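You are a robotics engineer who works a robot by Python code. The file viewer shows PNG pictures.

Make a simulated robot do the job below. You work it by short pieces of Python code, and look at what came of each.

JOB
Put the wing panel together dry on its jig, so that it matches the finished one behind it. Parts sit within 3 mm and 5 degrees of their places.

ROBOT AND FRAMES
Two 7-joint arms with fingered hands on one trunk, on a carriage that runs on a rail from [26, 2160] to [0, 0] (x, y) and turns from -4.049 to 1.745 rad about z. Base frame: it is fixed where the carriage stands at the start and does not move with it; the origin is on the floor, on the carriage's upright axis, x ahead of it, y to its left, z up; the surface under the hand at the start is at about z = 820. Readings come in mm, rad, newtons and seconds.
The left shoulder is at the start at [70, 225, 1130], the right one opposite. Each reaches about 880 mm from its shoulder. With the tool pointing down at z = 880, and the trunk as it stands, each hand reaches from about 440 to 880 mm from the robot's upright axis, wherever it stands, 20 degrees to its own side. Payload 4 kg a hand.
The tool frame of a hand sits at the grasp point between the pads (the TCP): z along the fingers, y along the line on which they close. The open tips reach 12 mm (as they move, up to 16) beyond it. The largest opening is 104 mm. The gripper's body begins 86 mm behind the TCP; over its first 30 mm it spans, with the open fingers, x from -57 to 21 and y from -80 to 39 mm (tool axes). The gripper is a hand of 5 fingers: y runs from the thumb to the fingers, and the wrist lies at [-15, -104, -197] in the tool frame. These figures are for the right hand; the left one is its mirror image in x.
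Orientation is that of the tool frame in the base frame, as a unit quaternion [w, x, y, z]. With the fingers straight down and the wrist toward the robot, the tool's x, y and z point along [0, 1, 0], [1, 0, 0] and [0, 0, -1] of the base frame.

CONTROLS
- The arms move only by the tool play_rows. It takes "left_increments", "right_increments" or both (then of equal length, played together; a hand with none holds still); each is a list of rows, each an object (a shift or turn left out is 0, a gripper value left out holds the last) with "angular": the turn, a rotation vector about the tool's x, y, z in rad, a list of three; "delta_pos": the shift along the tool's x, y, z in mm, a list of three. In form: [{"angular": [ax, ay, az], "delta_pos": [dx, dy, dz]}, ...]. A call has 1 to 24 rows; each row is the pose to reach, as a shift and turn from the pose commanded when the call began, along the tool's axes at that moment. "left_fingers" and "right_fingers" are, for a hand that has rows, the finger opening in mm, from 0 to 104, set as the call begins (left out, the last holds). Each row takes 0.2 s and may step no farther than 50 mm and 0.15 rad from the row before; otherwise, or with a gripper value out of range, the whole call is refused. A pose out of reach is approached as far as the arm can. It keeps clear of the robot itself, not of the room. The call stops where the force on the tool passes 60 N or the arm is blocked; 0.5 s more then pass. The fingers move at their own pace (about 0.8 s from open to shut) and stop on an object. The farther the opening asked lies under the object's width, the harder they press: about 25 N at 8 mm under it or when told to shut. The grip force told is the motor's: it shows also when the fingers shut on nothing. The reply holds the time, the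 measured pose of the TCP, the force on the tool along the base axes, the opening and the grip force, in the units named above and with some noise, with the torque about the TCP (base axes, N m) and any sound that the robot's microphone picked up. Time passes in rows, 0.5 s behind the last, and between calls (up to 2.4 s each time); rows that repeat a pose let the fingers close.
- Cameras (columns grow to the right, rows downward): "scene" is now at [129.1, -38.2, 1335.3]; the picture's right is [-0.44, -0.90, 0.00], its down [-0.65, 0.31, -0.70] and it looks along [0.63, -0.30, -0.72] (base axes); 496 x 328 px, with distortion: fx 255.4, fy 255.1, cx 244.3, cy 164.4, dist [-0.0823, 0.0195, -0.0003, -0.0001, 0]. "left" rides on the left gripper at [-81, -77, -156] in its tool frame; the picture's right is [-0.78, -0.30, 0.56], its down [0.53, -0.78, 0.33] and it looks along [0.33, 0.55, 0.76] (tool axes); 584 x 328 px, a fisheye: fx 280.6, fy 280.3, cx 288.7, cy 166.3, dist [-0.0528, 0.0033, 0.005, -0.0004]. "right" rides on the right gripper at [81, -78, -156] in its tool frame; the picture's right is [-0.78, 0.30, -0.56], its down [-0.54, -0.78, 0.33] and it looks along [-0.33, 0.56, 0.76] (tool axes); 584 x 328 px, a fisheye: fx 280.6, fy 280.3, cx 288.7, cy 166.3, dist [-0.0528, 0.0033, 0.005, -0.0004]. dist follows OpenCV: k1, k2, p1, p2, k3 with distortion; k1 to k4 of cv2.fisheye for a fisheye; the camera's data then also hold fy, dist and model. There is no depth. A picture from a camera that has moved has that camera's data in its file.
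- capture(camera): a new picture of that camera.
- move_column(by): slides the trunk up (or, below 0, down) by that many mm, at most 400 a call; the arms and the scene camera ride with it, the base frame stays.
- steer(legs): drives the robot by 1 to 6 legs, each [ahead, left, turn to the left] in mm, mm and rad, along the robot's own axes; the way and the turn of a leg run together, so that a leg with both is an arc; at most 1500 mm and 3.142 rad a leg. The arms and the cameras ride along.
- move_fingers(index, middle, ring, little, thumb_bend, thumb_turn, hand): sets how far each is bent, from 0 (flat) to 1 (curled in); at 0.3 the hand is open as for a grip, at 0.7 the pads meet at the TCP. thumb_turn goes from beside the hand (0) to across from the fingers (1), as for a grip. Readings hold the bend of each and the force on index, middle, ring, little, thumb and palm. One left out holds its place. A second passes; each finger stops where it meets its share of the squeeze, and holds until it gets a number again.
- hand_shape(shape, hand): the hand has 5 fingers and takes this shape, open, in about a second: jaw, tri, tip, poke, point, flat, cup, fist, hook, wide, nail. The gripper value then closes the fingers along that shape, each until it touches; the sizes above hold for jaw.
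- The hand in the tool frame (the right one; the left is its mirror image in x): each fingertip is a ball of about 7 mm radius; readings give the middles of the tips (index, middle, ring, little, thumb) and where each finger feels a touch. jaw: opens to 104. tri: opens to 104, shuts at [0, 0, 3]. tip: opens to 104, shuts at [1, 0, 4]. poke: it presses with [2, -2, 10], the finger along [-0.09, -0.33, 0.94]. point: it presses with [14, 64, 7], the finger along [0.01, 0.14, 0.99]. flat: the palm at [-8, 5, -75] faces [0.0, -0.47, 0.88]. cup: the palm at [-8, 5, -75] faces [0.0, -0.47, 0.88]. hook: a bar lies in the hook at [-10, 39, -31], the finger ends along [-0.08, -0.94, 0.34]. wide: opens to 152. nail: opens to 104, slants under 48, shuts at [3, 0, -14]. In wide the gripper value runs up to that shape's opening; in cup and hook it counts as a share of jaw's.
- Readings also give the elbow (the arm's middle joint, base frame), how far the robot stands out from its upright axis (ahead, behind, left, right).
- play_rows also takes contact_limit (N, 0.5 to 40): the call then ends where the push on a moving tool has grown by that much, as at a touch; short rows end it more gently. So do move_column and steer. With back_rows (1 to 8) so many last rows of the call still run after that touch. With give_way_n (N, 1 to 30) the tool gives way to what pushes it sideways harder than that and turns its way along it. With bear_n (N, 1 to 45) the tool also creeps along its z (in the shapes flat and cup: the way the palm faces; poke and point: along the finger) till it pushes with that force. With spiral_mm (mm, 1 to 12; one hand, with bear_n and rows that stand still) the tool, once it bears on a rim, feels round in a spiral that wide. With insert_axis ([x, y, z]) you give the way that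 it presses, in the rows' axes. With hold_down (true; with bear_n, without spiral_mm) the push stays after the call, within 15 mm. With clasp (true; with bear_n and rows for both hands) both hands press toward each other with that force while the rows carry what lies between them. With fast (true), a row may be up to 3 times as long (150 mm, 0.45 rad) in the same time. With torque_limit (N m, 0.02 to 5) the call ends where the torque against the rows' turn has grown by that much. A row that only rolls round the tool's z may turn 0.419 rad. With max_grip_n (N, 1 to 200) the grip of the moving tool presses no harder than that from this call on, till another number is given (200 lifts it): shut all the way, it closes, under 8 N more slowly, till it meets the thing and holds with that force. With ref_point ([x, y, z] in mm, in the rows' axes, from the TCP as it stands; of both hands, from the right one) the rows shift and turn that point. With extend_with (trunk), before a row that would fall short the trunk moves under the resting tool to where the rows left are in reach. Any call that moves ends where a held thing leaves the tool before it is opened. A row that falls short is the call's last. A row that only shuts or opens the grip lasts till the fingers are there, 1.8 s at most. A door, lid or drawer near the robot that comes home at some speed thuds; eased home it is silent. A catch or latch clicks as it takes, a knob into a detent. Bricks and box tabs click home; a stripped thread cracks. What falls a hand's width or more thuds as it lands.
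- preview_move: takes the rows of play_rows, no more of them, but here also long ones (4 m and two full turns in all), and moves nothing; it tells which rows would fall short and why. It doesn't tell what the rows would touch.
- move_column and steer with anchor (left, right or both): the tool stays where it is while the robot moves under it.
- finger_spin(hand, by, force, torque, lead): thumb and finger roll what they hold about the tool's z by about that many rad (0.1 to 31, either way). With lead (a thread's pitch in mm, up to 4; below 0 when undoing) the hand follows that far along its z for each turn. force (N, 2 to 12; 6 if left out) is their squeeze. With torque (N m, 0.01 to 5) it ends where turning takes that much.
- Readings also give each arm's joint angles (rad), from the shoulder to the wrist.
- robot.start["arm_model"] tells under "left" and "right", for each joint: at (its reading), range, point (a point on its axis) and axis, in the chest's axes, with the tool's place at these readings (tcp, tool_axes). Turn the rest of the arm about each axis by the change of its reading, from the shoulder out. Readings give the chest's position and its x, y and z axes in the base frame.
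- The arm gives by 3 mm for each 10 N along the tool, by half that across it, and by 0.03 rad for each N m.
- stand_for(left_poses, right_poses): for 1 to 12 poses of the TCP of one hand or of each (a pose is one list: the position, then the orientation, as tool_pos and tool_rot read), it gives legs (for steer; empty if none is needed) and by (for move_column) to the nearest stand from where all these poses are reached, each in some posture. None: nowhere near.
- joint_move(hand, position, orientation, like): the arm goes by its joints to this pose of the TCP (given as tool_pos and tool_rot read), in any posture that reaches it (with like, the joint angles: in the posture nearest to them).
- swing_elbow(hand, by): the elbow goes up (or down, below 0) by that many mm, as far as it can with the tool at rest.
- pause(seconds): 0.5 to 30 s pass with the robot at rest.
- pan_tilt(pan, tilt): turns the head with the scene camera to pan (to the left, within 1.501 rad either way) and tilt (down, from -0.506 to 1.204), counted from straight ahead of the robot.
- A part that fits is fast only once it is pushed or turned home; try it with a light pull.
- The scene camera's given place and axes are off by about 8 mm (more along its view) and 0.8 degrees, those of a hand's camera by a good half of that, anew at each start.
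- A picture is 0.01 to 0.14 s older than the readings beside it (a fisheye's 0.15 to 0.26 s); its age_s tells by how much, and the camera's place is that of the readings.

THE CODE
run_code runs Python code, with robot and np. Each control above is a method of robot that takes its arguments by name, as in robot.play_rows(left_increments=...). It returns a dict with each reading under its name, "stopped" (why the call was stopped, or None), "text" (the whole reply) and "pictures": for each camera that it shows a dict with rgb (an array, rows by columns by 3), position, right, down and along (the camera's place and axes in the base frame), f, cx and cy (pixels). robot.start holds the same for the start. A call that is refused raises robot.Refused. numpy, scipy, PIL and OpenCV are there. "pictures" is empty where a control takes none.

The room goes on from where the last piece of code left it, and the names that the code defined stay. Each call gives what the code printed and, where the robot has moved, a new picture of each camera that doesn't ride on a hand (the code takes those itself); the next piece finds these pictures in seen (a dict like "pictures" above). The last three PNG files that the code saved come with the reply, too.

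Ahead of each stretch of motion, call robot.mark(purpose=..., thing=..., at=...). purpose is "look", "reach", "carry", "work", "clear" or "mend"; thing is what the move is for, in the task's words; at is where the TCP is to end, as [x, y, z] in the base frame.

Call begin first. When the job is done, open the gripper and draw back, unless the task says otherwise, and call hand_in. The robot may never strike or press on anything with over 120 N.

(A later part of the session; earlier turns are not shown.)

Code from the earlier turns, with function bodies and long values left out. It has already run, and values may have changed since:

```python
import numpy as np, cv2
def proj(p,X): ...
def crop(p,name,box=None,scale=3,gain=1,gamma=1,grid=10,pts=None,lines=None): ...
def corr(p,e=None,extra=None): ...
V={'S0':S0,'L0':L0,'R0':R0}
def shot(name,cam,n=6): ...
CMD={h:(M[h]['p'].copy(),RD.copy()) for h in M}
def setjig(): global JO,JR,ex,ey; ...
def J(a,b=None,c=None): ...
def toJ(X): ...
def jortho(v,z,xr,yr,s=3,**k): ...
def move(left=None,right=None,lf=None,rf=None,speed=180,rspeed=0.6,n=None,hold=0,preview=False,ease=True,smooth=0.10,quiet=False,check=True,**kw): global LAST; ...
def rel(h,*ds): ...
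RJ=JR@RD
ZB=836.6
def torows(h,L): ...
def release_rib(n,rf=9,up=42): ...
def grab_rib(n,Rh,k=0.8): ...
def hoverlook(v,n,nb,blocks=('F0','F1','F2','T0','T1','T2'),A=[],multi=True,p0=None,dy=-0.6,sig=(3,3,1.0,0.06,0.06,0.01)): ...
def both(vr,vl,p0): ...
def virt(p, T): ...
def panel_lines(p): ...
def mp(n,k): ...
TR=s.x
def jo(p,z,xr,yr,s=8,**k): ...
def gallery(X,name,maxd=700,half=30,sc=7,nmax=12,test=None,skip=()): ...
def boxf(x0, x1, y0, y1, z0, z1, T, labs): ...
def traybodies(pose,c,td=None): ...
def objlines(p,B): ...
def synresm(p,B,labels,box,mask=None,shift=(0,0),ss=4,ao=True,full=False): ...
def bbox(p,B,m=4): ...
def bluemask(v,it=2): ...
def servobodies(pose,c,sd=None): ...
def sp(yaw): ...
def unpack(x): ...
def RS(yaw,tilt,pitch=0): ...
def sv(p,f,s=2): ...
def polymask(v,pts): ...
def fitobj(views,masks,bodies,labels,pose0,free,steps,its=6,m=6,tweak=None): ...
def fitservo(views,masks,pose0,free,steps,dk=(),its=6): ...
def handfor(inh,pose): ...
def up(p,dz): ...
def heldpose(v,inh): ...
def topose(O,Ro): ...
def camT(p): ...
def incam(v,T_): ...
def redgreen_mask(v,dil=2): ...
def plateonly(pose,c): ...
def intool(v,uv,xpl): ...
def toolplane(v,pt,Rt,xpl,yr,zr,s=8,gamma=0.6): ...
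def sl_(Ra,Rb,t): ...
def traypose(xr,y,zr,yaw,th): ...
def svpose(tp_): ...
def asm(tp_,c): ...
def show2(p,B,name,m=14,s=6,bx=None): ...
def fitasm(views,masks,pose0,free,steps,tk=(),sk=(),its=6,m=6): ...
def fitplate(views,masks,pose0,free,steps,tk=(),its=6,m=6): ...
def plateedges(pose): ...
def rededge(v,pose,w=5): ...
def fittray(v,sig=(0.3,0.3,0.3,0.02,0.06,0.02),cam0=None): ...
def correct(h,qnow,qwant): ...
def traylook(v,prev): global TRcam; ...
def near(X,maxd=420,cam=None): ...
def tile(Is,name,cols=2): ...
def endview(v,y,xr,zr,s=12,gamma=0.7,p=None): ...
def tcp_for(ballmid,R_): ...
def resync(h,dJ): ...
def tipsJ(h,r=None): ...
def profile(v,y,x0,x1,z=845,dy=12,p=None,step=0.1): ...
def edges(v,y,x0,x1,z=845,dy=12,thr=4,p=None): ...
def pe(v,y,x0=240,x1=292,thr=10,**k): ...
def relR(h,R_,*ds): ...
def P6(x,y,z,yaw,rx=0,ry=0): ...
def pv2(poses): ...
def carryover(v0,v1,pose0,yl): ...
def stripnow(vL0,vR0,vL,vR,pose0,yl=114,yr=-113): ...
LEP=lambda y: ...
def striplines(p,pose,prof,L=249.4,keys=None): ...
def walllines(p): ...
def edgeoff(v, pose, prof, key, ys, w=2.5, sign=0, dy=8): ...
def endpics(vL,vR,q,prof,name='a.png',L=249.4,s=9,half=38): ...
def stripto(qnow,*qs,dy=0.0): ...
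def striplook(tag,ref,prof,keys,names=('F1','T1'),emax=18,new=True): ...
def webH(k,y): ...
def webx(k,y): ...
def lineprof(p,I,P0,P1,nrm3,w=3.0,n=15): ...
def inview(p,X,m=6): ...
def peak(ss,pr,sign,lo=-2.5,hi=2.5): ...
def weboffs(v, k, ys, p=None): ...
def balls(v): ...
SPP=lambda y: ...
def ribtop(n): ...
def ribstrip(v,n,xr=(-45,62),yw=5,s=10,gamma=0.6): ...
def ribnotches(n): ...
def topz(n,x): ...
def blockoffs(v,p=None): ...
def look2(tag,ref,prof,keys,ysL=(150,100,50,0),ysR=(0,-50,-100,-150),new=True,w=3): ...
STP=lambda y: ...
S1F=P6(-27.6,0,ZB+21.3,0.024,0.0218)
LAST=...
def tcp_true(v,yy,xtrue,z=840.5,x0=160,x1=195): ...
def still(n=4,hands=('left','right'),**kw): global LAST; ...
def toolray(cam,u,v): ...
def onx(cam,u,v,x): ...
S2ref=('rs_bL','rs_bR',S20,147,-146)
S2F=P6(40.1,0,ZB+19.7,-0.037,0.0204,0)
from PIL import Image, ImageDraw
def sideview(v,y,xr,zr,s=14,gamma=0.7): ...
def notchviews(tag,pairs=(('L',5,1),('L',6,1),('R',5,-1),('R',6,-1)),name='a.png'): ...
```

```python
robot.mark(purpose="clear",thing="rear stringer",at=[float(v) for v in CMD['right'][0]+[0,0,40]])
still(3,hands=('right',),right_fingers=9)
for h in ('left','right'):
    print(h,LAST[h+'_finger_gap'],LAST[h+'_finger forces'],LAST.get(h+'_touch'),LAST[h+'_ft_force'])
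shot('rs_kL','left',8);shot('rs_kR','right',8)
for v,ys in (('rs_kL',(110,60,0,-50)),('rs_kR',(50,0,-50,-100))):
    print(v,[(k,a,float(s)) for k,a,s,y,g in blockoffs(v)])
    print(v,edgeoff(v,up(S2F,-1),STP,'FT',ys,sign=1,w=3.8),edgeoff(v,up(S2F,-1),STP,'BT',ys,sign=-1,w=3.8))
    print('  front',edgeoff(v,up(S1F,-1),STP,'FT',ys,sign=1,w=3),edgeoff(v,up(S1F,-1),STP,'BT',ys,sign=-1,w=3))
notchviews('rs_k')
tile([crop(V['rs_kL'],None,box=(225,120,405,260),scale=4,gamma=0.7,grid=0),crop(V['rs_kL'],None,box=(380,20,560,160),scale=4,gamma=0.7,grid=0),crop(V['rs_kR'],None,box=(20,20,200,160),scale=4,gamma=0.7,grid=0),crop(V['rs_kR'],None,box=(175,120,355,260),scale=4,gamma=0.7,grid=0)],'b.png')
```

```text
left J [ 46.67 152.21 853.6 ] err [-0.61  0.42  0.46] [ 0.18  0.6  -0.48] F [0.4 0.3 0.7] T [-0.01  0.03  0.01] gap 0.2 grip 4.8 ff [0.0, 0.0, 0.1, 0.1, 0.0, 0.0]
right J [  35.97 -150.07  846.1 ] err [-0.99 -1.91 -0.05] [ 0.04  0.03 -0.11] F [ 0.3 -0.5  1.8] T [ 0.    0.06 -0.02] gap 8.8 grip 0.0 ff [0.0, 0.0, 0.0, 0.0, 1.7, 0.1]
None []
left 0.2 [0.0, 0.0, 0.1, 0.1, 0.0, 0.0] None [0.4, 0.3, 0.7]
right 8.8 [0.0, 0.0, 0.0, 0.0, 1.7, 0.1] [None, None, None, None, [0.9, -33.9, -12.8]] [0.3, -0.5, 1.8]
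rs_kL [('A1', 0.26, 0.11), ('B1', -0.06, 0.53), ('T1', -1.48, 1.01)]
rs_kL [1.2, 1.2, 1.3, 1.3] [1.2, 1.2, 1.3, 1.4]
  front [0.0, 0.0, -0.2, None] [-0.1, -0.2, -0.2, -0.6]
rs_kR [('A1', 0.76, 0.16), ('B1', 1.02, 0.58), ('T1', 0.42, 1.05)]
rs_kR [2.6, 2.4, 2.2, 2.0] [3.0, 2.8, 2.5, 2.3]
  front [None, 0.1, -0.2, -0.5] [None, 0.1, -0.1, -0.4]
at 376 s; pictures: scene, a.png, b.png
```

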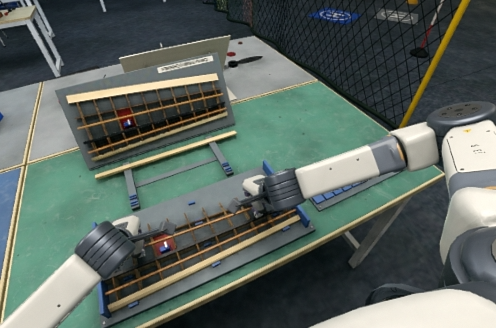

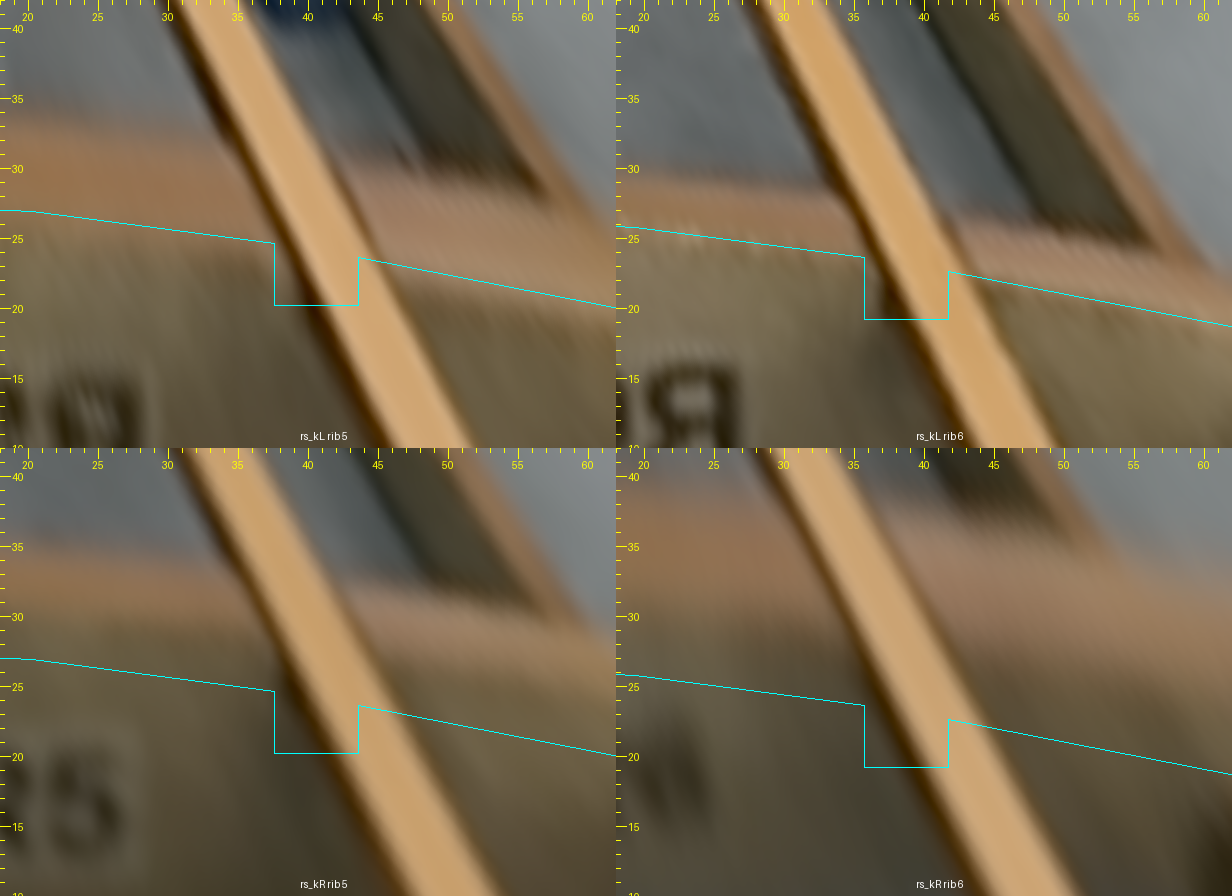

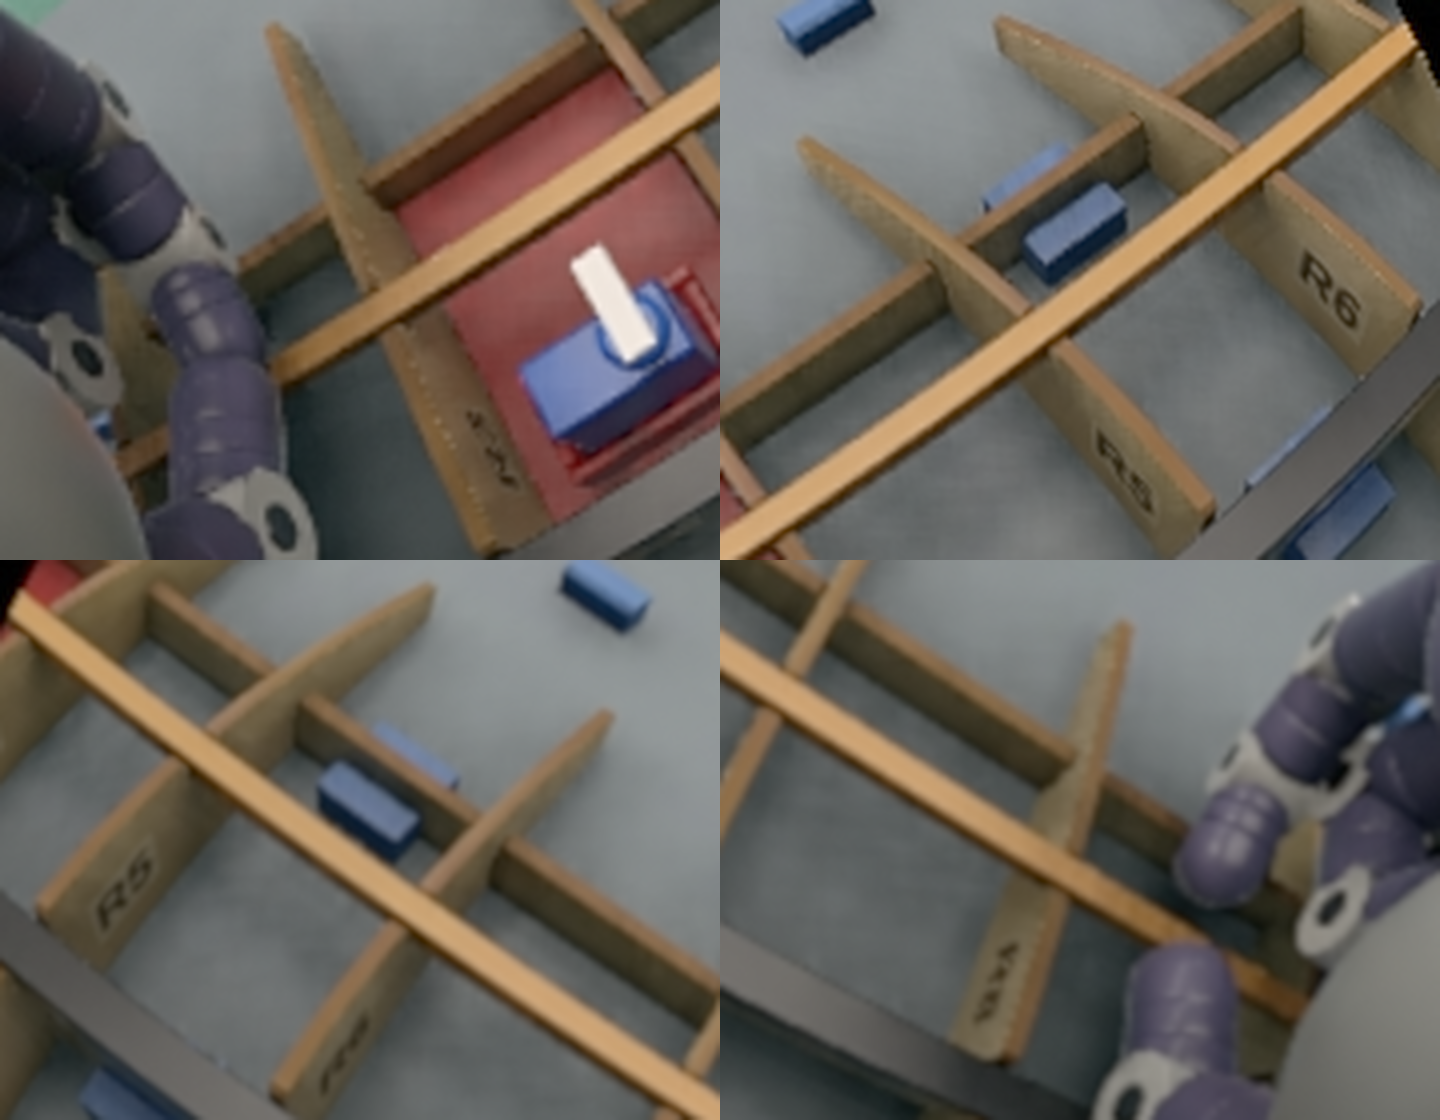

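```python
move(left=rel('left',(0,0,8),(4,0,45)),right=rel('right',(0.6,0,8),(4,0,50)),speed=45,lf=9)
shot('rs_lL','left',8);shot('rs_lR','right',8)
for v,ys in (('rs_lL',(150,100,50,0,-50)),('rs_lR',(50,0,-50,-100,-150))):
    print(v,[(k,a,float(s)) for k,a,s,y,g in blockoffs(v)])
    print(v,edgeoff(v,up(S2F,-1),STP,'FT',ys,sign=1,w=3.8),edgeoff(v,up(S2F,-1),STP,'BT',ys,sign=-1,w=3.8))
    print('  front',edgeoff(v,up(S1F,-1),STP,'FT',ys,sign=1,w=3),edgeoff(v,up(S1F,-1),STP,'BT',ys,sign=-1,w=3))
sv(V['rs_lL'],'a.png');sv(V['rs_lR'],'b.png')
```

```text
left J [ 51.47 152.07 899.9 ] err [0.19 0.29 1.76] [ 0.18  0.6  -0.48] F [ 0.2 -0.2 -0.2] T [0.   0.   0.03] gap 7.7 grip 0.1 ff [0.0, 0.0, 0.1, 0.1, 0.1, 0.0]
right J [  41.26 -149.2   896.6 ] err [ 0.3  -1.03  0.45] [-0.04 -0.04 -0.11] F [ 0.4 -0.3  0.8] T [-0.03  0.    0.  ] gap 10.1 grip 0.1 ff [0.0, 0.1, 0.0, 0.0, 0.0, 0.1]
rs_lL [('A1', 0.88, 0.06), ('B1', 0.89, 0.39), ('T1', 0.67, 0.76)]
rs_lL [2.0, 2.0, 1.9, 1.9, 1.8] [2.1, 2.0, 2.0, 2.0, 1.9]
  front [0.6, 0.4, 0.3, 0.2, None] [0.7, 0.4, 0.2, 0.2, 0.0]
rs_lR [('F1', 1.23, -0.17), ('A1', 1.83, 0.1), ('B1', 1.64, 0.42), ('T1', 1.45, 0.78), ('T2', 0.82, 0.69)]
rs_lR [3.1, 2.9, 2.6, 2.4, 2.2] [3.3, 3.1, 2.9, 2.7, 2.5]
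  front [1.1, 1.0, 0.8, 0.5, 0.1] [1.4, 1.2, 0.9, 0.7, 0.6]
at 378 s; pictures: scene, a.png, b.png
```

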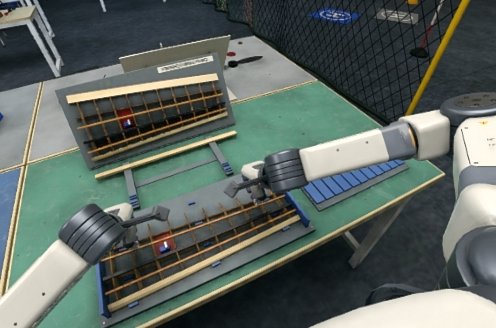

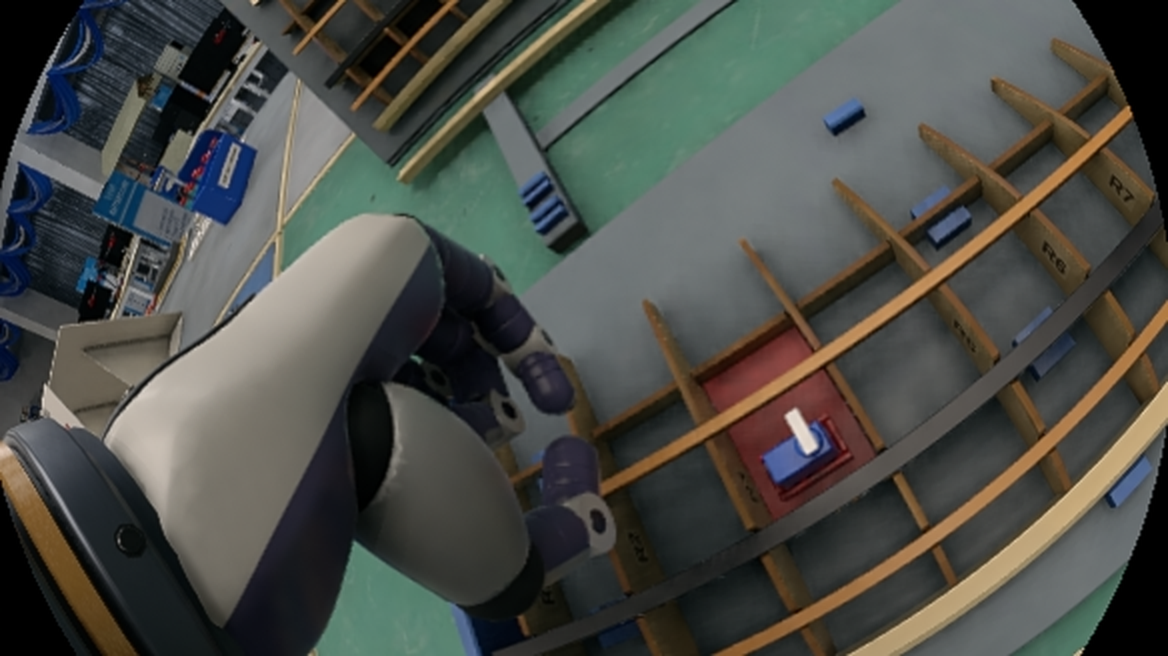

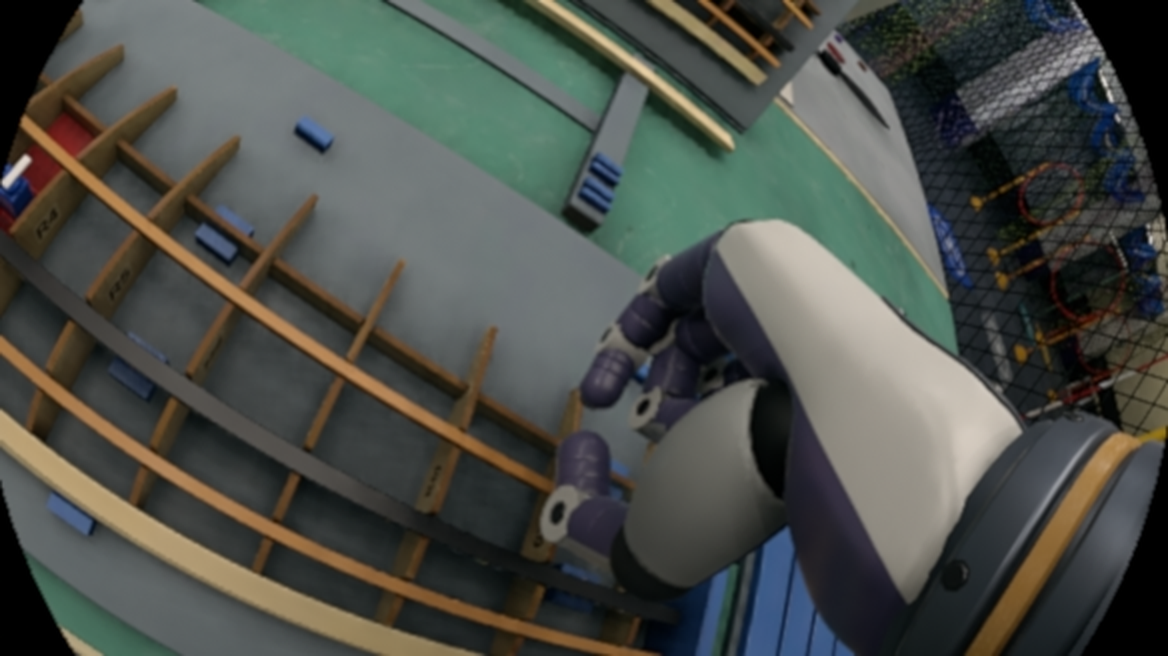

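```python
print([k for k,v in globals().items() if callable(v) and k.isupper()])
try: print(SPP(0))
except Exception as e: print(e)
for v,ys in (('rs_dL',(150,100,50,0,-50)),('rs_jL',(100,50,0)),('rs_kL',(100,50,0)),('rs_lL',(200,150,100,50,0,-50)),('rs_dR',(50,0,-50,-100)),('rs_lR',(50,0,-50,-100,-150,-200))):
    print(v,[(k,a) for k,a,s,y,g in blockoffs(v)])
    for y in ys: pe(v,y,-12,12,z=ZB+28+0.0239*y,thr=5)
def band(v,xr,yr,z,s=5): return jortho(v,z,xr,yr,s=s)
tile([crop(V['rs_dL'],None,box=(400,100,584,260),scale=4,gamma=0.6,grid=0),crop(V['rs_lL'],None,box=(400,110,584,270),scale=4,gamma=0.6,grid=0),crop(V['rs_dR'],None,box=(130,180,314,328),scale=4,gamma=0.6,grid=0),crop(V['rs_lR'],None,box=(170,180,354,328),scale=4,gamma=0.6,grid=0)],'a.png')
```

```text
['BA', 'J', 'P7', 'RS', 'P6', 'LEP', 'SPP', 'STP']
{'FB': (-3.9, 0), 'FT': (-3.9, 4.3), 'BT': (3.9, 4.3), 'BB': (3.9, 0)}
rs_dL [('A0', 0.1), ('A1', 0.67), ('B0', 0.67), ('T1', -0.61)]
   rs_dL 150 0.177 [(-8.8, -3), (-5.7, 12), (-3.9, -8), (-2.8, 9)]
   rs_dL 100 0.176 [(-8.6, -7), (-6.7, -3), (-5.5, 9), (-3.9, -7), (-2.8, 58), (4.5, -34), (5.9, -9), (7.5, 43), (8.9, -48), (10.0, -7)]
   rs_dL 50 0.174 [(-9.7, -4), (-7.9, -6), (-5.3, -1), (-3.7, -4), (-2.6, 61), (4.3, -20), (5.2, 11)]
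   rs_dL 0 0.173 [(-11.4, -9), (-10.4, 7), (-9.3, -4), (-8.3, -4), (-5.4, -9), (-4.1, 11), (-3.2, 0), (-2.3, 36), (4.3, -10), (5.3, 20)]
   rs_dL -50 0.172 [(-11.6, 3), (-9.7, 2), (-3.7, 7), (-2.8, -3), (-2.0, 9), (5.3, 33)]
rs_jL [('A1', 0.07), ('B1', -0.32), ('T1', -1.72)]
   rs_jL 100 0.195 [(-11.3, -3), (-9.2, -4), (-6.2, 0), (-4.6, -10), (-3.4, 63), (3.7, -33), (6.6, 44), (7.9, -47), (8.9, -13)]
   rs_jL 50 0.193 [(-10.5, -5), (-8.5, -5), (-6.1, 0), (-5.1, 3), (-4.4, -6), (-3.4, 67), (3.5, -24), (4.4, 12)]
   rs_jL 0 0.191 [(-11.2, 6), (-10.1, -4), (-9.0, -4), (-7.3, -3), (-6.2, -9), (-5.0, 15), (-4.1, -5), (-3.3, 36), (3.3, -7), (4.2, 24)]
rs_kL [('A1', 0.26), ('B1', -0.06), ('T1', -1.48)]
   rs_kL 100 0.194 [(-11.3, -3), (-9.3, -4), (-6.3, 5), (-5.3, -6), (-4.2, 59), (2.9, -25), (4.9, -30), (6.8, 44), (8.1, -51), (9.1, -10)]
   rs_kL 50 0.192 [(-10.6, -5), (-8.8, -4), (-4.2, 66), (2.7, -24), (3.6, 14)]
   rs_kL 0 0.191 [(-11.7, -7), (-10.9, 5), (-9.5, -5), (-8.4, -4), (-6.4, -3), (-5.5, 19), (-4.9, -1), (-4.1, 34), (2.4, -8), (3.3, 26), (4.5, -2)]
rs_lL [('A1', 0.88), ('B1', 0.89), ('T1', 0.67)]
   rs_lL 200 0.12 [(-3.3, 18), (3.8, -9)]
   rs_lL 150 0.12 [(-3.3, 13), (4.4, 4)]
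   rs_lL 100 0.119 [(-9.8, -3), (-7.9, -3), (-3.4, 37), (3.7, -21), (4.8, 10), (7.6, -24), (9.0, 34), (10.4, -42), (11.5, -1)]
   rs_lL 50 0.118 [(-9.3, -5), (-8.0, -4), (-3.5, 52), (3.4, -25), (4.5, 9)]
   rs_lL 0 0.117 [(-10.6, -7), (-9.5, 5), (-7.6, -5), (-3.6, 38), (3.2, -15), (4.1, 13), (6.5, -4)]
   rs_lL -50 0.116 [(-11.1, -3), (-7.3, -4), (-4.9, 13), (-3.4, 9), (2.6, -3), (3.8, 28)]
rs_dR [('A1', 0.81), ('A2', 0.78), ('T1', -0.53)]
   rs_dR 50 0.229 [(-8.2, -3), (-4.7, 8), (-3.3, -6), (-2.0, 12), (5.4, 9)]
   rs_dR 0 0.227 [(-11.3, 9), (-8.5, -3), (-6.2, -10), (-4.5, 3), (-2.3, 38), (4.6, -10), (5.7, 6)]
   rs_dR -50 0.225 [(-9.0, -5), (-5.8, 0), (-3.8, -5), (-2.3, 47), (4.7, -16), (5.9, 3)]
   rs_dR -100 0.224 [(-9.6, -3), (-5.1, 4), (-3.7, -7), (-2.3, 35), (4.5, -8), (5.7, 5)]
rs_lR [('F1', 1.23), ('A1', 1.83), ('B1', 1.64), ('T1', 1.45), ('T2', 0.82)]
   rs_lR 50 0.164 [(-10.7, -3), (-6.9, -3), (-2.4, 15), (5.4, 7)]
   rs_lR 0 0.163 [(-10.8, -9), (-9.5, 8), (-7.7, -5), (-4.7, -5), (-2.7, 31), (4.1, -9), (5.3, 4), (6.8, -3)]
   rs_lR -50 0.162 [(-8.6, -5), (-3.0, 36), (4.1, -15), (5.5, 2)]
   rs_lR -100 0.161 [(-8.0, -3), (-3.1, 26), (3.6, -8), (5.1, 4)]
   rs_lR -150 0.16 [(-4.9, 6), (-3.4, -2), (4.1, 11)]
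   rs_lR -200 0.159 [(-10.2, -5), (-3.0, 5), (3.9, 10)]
at 378 s; pictures: a.png
```

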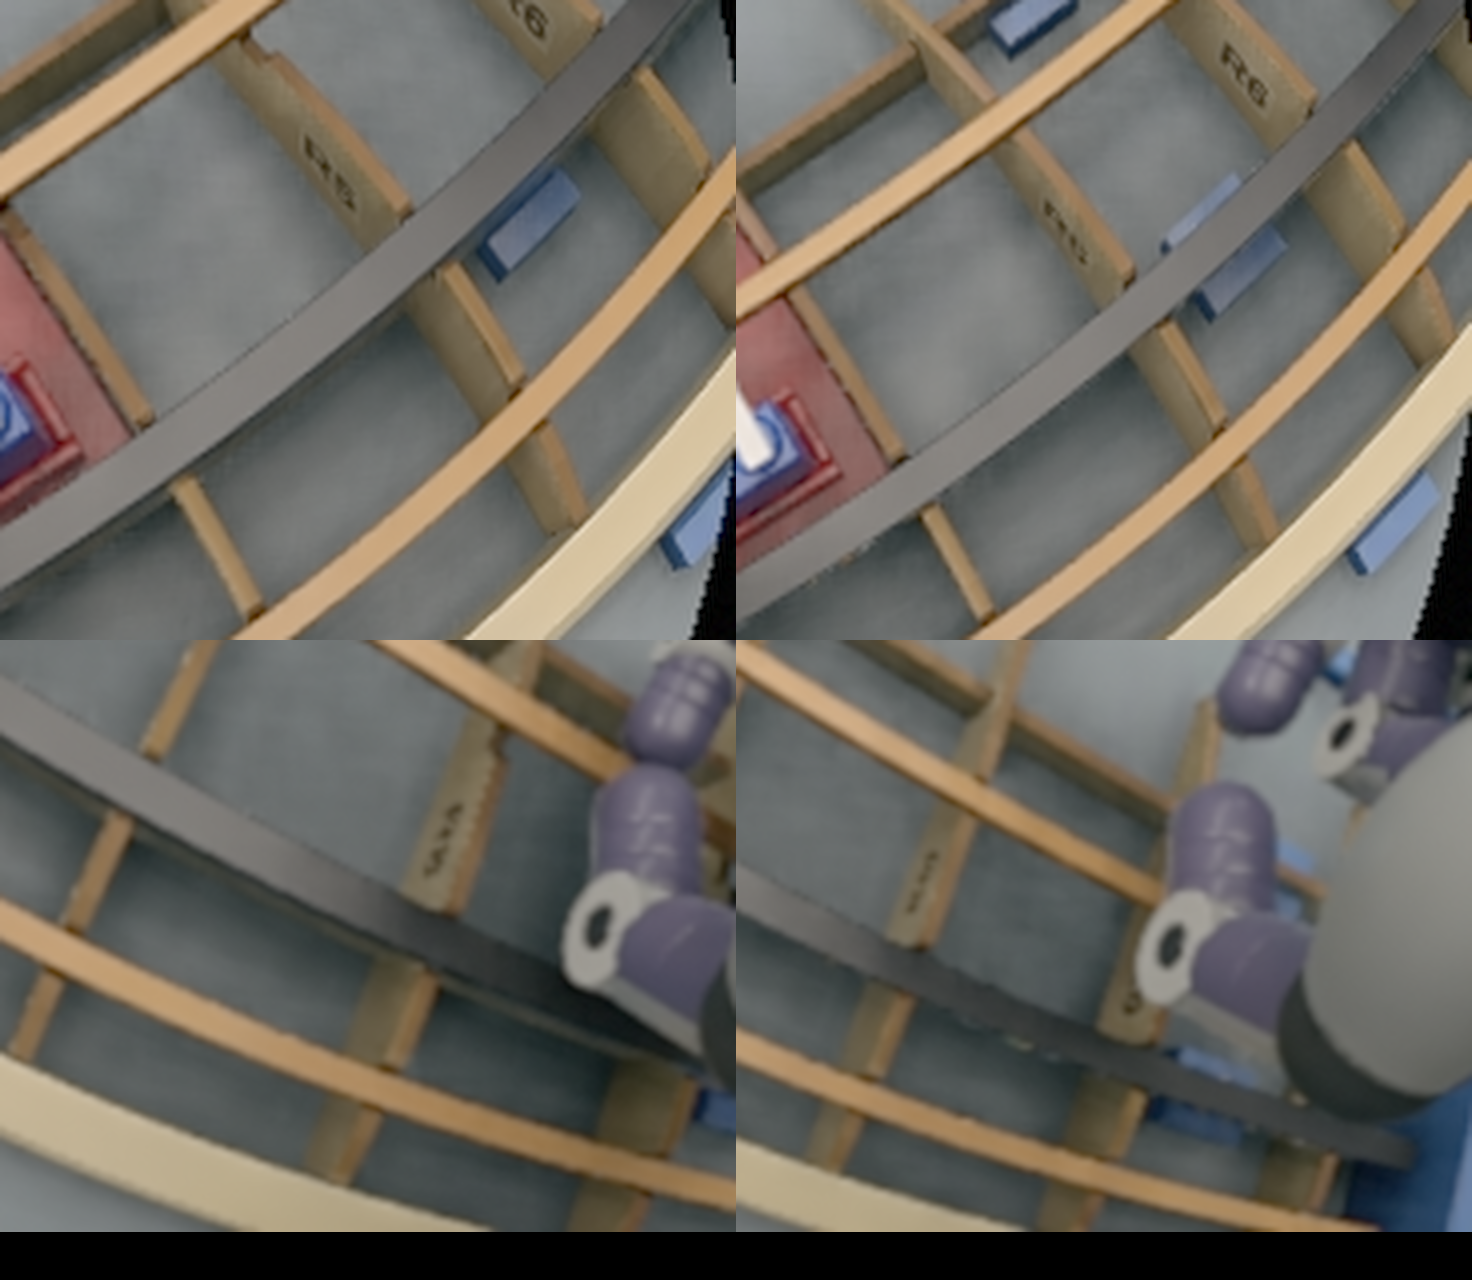

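```python
print([k for k in V if k[:3] in ('s1_','sp_','le_','s2_')])
for k in V:
    if k[:3] in ('s1_','sp_','s2_'): print(k,toJ(V[k]['position']).round(0),end='; ')
sv(V['s1_L2'],'a.png');sv(V['s1_R2'],'b.png')
```

```text
['le_L0', 'le_R0', 'le_S0', 'le_L1', 'le_R1', 'le_L2', 'le_R2', 'le_L3', 'le_R3', 'le_S3', 'le_L4', 'le_R4', 'le_L5', 'le_R5', 'le_L6', 'le_R6', 'le_L7', 'le_R7', 'le_L8', 'le_R8', 'le_S8', 'le_L9', 'le_R9', 'sp_L0', 'sp_R0', 'sp_S0', 'sp_L1', 'sp_R1', 'sp_L2', 'sp_R2', 's1_L0', 's1_R0', 's1_S0', 's1_L1', 's1_R1', 's1_L2', 's1_R2', 's2_L0', 's2_R0', 's2_S0', 's2_L1', 's2_R1', 's2_L2', 's2_R2', 's2_L3', 's2_R3']
sp_L0 [ 202.  109. 1015.]; sp_R0 [ 202. -109. 1016.]; sp_S0 [-311.   31. 1445.]; sp_L1 [203. 109. 994.]; sp_R1 [ 202. -108.  993.]; sp_L2 [201. 109. 993.]; sp_R2 [ 203. -109.  992.]; s1_L0 [ 240.   38. 1012.]; s1_R0 [ 238. -100. 1014.]; s1_S0 [-311.   32. 1445.]; s1_L1 [242.  39. 994.]; s1_R1 [238. -99. 994.]; s1_L2 [242.  38. 994.]; s1_R2 [238. -99. 994.]; s2_L0 [  96.   82. 1011.]; s2_R0 [  95.  -57. 1015.]; s2_S0 [-311.   32. 1442.]; s2_L1 [ 90.  83. 993.]; s2_R1 [ 94. -56. 992.]; s2_L2 [ 89.  83. 988.]; s2_R2 [ 91. -56. 987.]; s2_L3 [ 90.  84. 985.]; s2_R3 [ 92. -56. 982.];
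at 378 s; pictures: a.png, b.png
```

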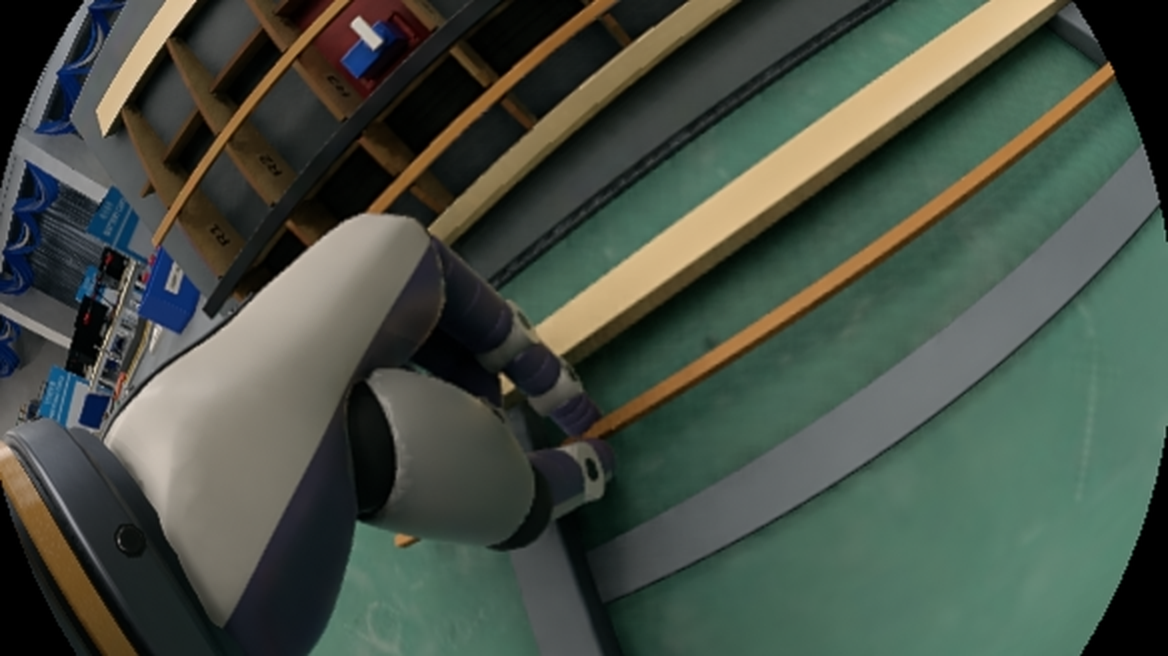

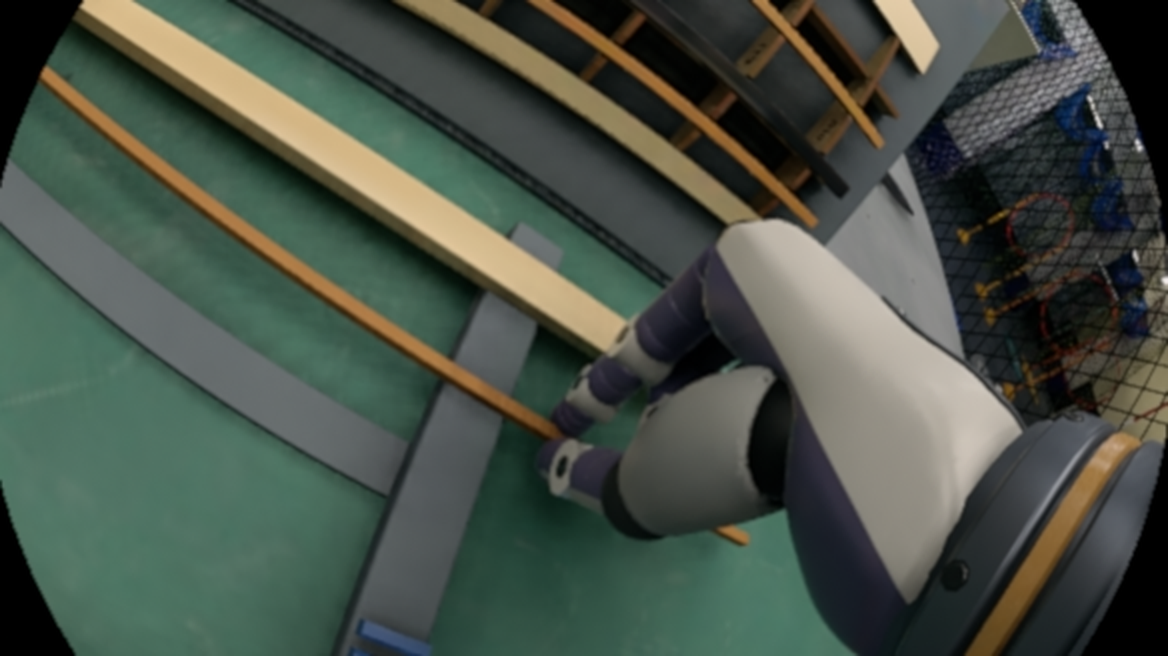

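```python
import io,contextlib
def edg(v,y,x0,x1,z,thr=6,dy=8):
    e,s=edges(v,y,x0,x1,z=z,dy=dy,thr=thr);return e,s
for y in (120,60,0,-60,-110,-180):
    print('y',y)
    for v in ('s1_L2','s1_R2','sp_L2','sp_R2','s2_L1','s2_R1','rs_lL','rs_lR'):
        c=toJ(V[v]['position'])
        if abs(y-c[1])>150 or (v[-2] in 'L' or v[-1]=='L') and y>c[1]+45 or (v[-2]=='R' or v[-1]=='R') and y<c[1]-100: continue
        try:
            e,s=edg(v,y,350,400,ZB,thr=7);print('  ',v,round(s,3),e)
        except Exception as ex: print(v,ex)
```

```text
y 120
   sp_L2 1.128 [(np.float64(357.5), 32), (np.float64(366.8), 60), (np.float64(380.7), 0), (np.float64(383.4), -58)]
   s2_L1 1.875 [(np.float64(356.8), 15), (np.float64(372.3), 26), (np.float64(383.8), -27), (np.float64(398.6), -12)]
y 60
   s1_L2 0.85 [(np.float64(350.7), -5), (np.float64(358.6), 39), (np.float64(365.3), 72), (np.float64(382.0), 0), (np.float64(384.2), -67)]
   sp_L2 1.128 [(np.float64(357.4), 37), (np.float64(366.4), 61), (np.float64(381.0), 0), (np.float64(383.5), -57), (np.float64(385.8), -2)]
   s2_L1 1.875 [(np.float64(357.1), 14), (np.float64(371.8), 13)]
   s2_R1 1.813 []
   rs_lL 1.889 [(np.float64(362.3), 11), (np.float64(377.4), 20), (np.float64(390.0), -22)]
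   rs_lR 1.879 []
y 0
   s1_L2 0.85 [(np.float64(351.3), -6), (np.float64(355.1), -3), (np.float64(358.6), 46), (np.float64(365.0), 73), (np.float64(382.4), 0), (np.float64(384.4), -70)]
   s1_R2 0.865 [(np.float64(352.5), -6), (np.float64(356.8), -3), (np.float64(360.1), 34), (np.float64(366.8), 56), (np.float64(386.3), -51)]
   sp_L2 1.128 [(np.float64(354.9), -3), (np.float64(357.3), 41), (np.float64(366.0), 61), (np.float64(368.5), -3), (np.float64(381.1), 0), (np.float64(383.5), -43), (np.float64(387.4), -7)]
   sp_R2 1.103 [(np.float64(350.6), -5), (np.float64(359.9), 31), (np.float64(368.5), 46), (np.float64(386.4), -44)]
   s2_L1 1.875 []
   s2_R1 1.813 []
   rs_lL 1.889 []
   rs_lR 1.879 []
y -60
   s1_L2 0.85 [(np.float64(350.6), -6), (np.float64(351.8), -5), (np.float64(356.3), -5), (np.float64(358.8), 48), (np.float64(364.8), 79), (np.float64(384.5), -68)]
   s1_R2 0.865 [(np.float64(352.6), -5), (np.float64(355.6), -4), (np.float64(360.0), 33), (np.float64(366.3), 57), (np.float64(386.1), -49)]
   sp_R2 1.103 [(np.float64(350.7), -4), (np.float64(359.9), 28), (np.float64(368.0), 46), (np.float64(386.4), -40)]
   s2_L1 1.875 []
   s2_R1 1.813 [(np.float64(360.3), 13), (np.float64(373.3), 25), (np.float64(388.1), -22)]
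   rs_lL 1.889 []
   rs_lR 1.879 [(np.float64(361.5), 9), (np.float64(374.7), 16), (np.float64(389.6), -12)]
y -110
   s1_L2 0.85 [(np.float64(352.3), -5), (np.float64(356.9), -4), (np.float64(358.9), 47), (np.float64(362.8), -1), (np.float64(364.7), 82), (np.float64(382.8), -1), (np.float64(384.6), -71)]
   s1_R2 0.865 [(np.float64(352.3), -5), (np.float64(353.5), -5), (np.float64(360.0), 30), (np.float64(365.9), 58), (np.float64(386.1), -47)]
   sp_R2 1.103 [(np.float64(350.6), -4), (np.float64(359.9), 26), (np.float64(367.6), 47), (np.float64(386.3), -39)]
   s2_R1 1.813 [(np.float64(360.1), 13), (np.float64(372.4), 26), (np.float64(387.8), -23)]
   rs_lR 1.879 [(np.float64(361.3), 8), (np.float64(373.9), 16), (np.float64(389.5), -15)]
y -180
   s1_R2 0.865 [(np.float64(356.5), -6), (np.float64(359.9), 11), (np.float64(365.4), 57), (np.float64(385.9), -43)]
   sp_R2 1.103 [(np.float64(350.6), -3), (np.float64(360.1), 21), (np.float64(367.0), 47), (np.float64(386.4), -39)]
at 378 s; pictures: none, as the robot has not moved
```

```python
def topview(v,z,xr,yr,s=8,gamma=0.7):
    p=corr(V[v]);xs=np.arange(xr[1],xr[0],-1/s);ys=np.arange(yr[1],yr[0],-1/s)
    Y,X=np.meshgrid(ys,xs);P_=J(0,0,0)+np.stack([X,Y,np.full_like(X,z)],-1).reshape(-1,3)@JR.T
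    uv=proj(p,P_).reshape(X.shape+(2,)).astype(np.float32)
    I=cv2.remap(np.asarray(p['rgb']),uv[...,0],uv[...,1],cv2.INTER_CUBIC).astype(float)/255
    I=Image.fromarray((np.clip(I,0,1)**gamma*255).astype(np.uint8));D=ImageDraw.Draw(I)
    for x in range(int(np.ceil(xr[0]/5))*5,int(xr[1]),5):
        w=(xr[1]-x)*s;D.text((2,w-5),str(x),fill=(255,255,0))
        for y in range(int(np.ceil(yr[0]/5))*5,int(yr[1]),5):
            u=(yr[1]-y)*s;D.line([(u-1,w),(u+1,w)],fill=(255,0,255));D.line([(u,w-1),(u,w+1)],fill=(255,0,255))
    for y in range(int(np.ceil(yr[0]/10))*10,int(yr[1]),10): D.text(((yr[1]-y)*s-8,2),str(y),fill=(255,255,0))
    D.text((30,14),v,fill=(255,255,255))
    return I
tile([topview(v,ZB+7.2,(95,145),(-36,36),s=10) for v in ('rs_bL','rs_bR','s2_L0','s2_R0')],'a.png')
print([k for k in V if abs(toJ(V[k]['position'])[0]-115)<60 and V[k].get('cam')!='scene'])
```

```text
['L0', 'L0t', 'L1', 'L2', 'L3', 'R3', 'L5', 'R5', 'L6', 'R6', 'L11', 'R11', 'L12', 'R12', 'Rh5', 'Rg5', 'Rj5a', 'Rj5', 'Rj5b', 'Rs5', 'Rs5b', 'Rs5c', 'Rs5d', 'Rs5e', 'R31', 'Rh8', 'Rg8', 'Rj8', 'Rj8b', 'Rs8', 'Rs8b', 'R32', 'R33', 'ref_L0', 'sv_R3', 'sv_R4', 'sv_R5', 'le_L0', 'le_R0', 'le_L1', 'le_R1', 'le_L2', 'le_R2', 'le_L3', 'le_R3', 'le_L4', 'le_R4', 'le_L6', 'le_R6', 'le_L7', 'le_R7', 's2_L0', 's2_R0', 's2_L1', 's2_R1', 's2_L2', 's2_R2', 's2_L3', 's2_R3', 'rs_aL', 'rs_aR', 'rs_bL', 'rs_bR', 'rs_cL', 'rs_cR']
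at 378 s; pictures: a.png
```

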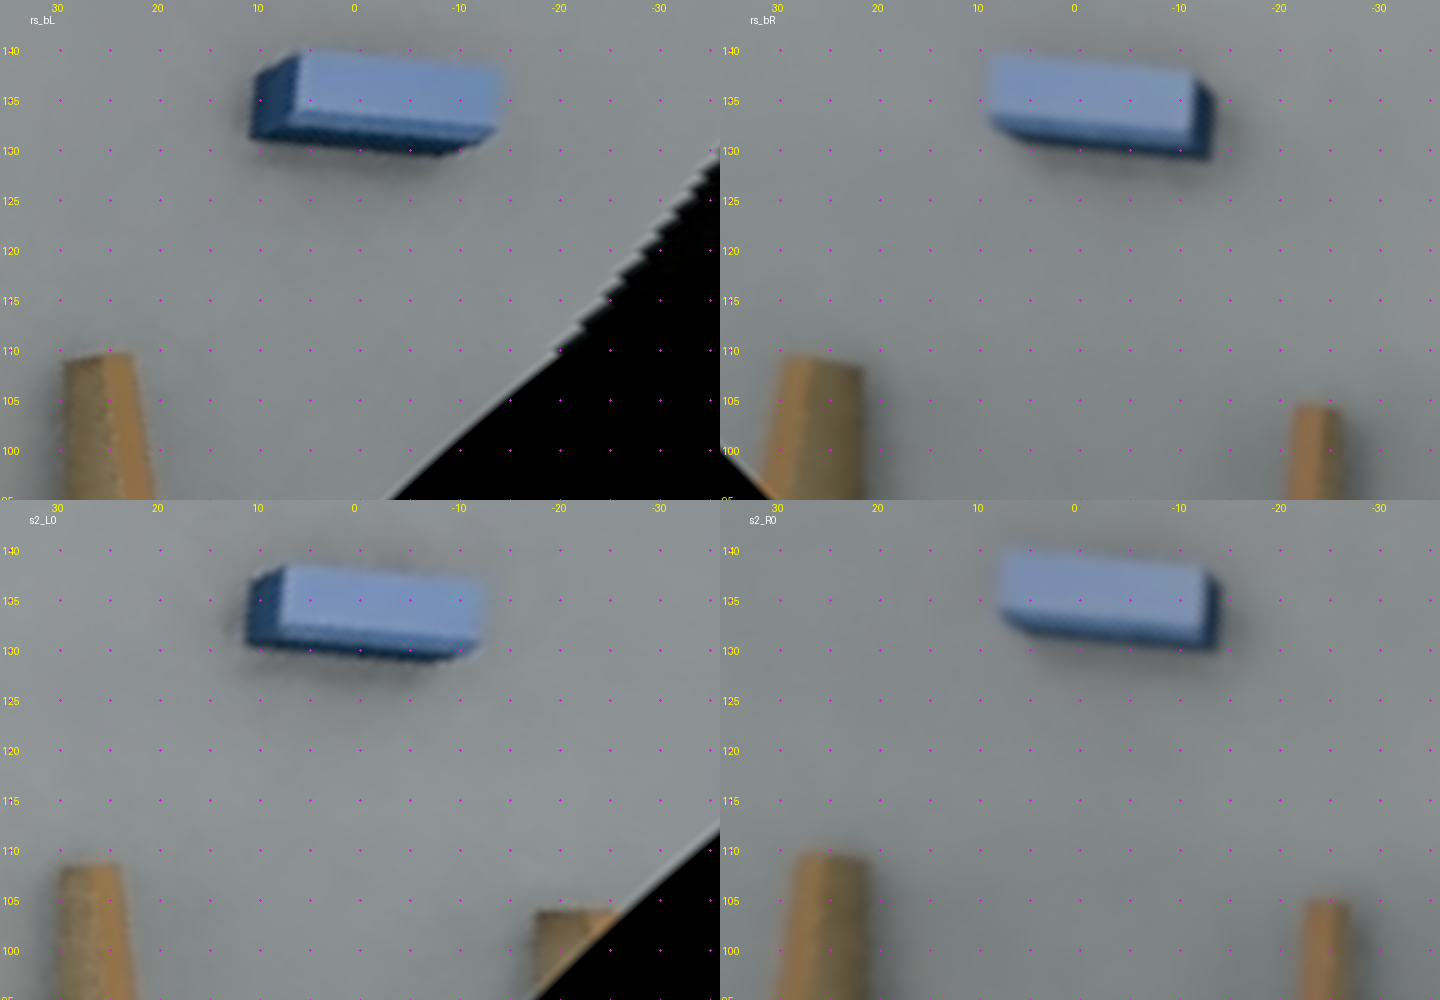

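```python
print(TR)
for k in (0,40,60,80,108):
    r=robot.preview_move(left_increments=torows('left',[(J(372,153,828+k),RJ)]),right_increments=torows('right',[(J(372,-153,828+k),RJ)]))
    print(k,[l for l in r['text'].split('\n') if 'fingertips' not in l])
tile([topview('s1_R2',ZB,(340,450),(-200,-100),s=6),topview('sp_L0',ZB,(340,450),(100,200),s=6),topview('s1_R2',821.9,(380,490),(-200,-100),s=6),topview('s1_L2',821.9,(380,490),(0,100),s=6)],'a.png')
```

```text
[918.27 -80.3  906.36   0.01  -1.07  -0.01]
0 ['left hand would fall short: row 1 (row 1: the arm is stretched; short by 32.0 mm and 0.0 rad; the last pose is in reach with the trunk moved by -150.0 mm; with extend_with the robot looks for a place from which the rows are in reach)', 'right hand would fall short: row 1 (row 1: the arm is stretched; short by 11.0 mm and 0.0 rad; the last pose is in reach with the trunk moved by -50.0 mm; with extend_with the robot looks for a place from which the rows are in reach)']
40 ['left hand would fall short: row 1 (row 1: the arm is stretched; short by 20.0 mm and 0.0 rad; the last pose is in reach with the trunk moved by -100.0 mm; with extend_with the robot looks for a place from which the rows are in reach)']
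60 ['left hand would fall short: row 1 (row 1: the arm is stretched; short by 15.0 mm and 0.0 rad; the last pose is in reach with the trunk moved by -100.0 mm; with extend_with the robot looks for a place from which the rows are in reach)']
80 ['left hand would fall short: row 1 (row 1: joint 4 at its end (1 is at the shoulder); short by 11.0 mm and 0.0 rad; the last pose is in reach with the trunk moved by -100.0 mm; with extend_with the robot looks for a place from which the rows are in reach)']
108 ['left hand would fall short: row 1 (row 1: the arm is stretched; short by 6.0 mm and 0.0 rad; the last pose is in reach with the trunk moved by -50.0 mm; with extend_with the robot looks for a place from which the rows are in reach)']
at 378 s; pictures: scene, a.png
```

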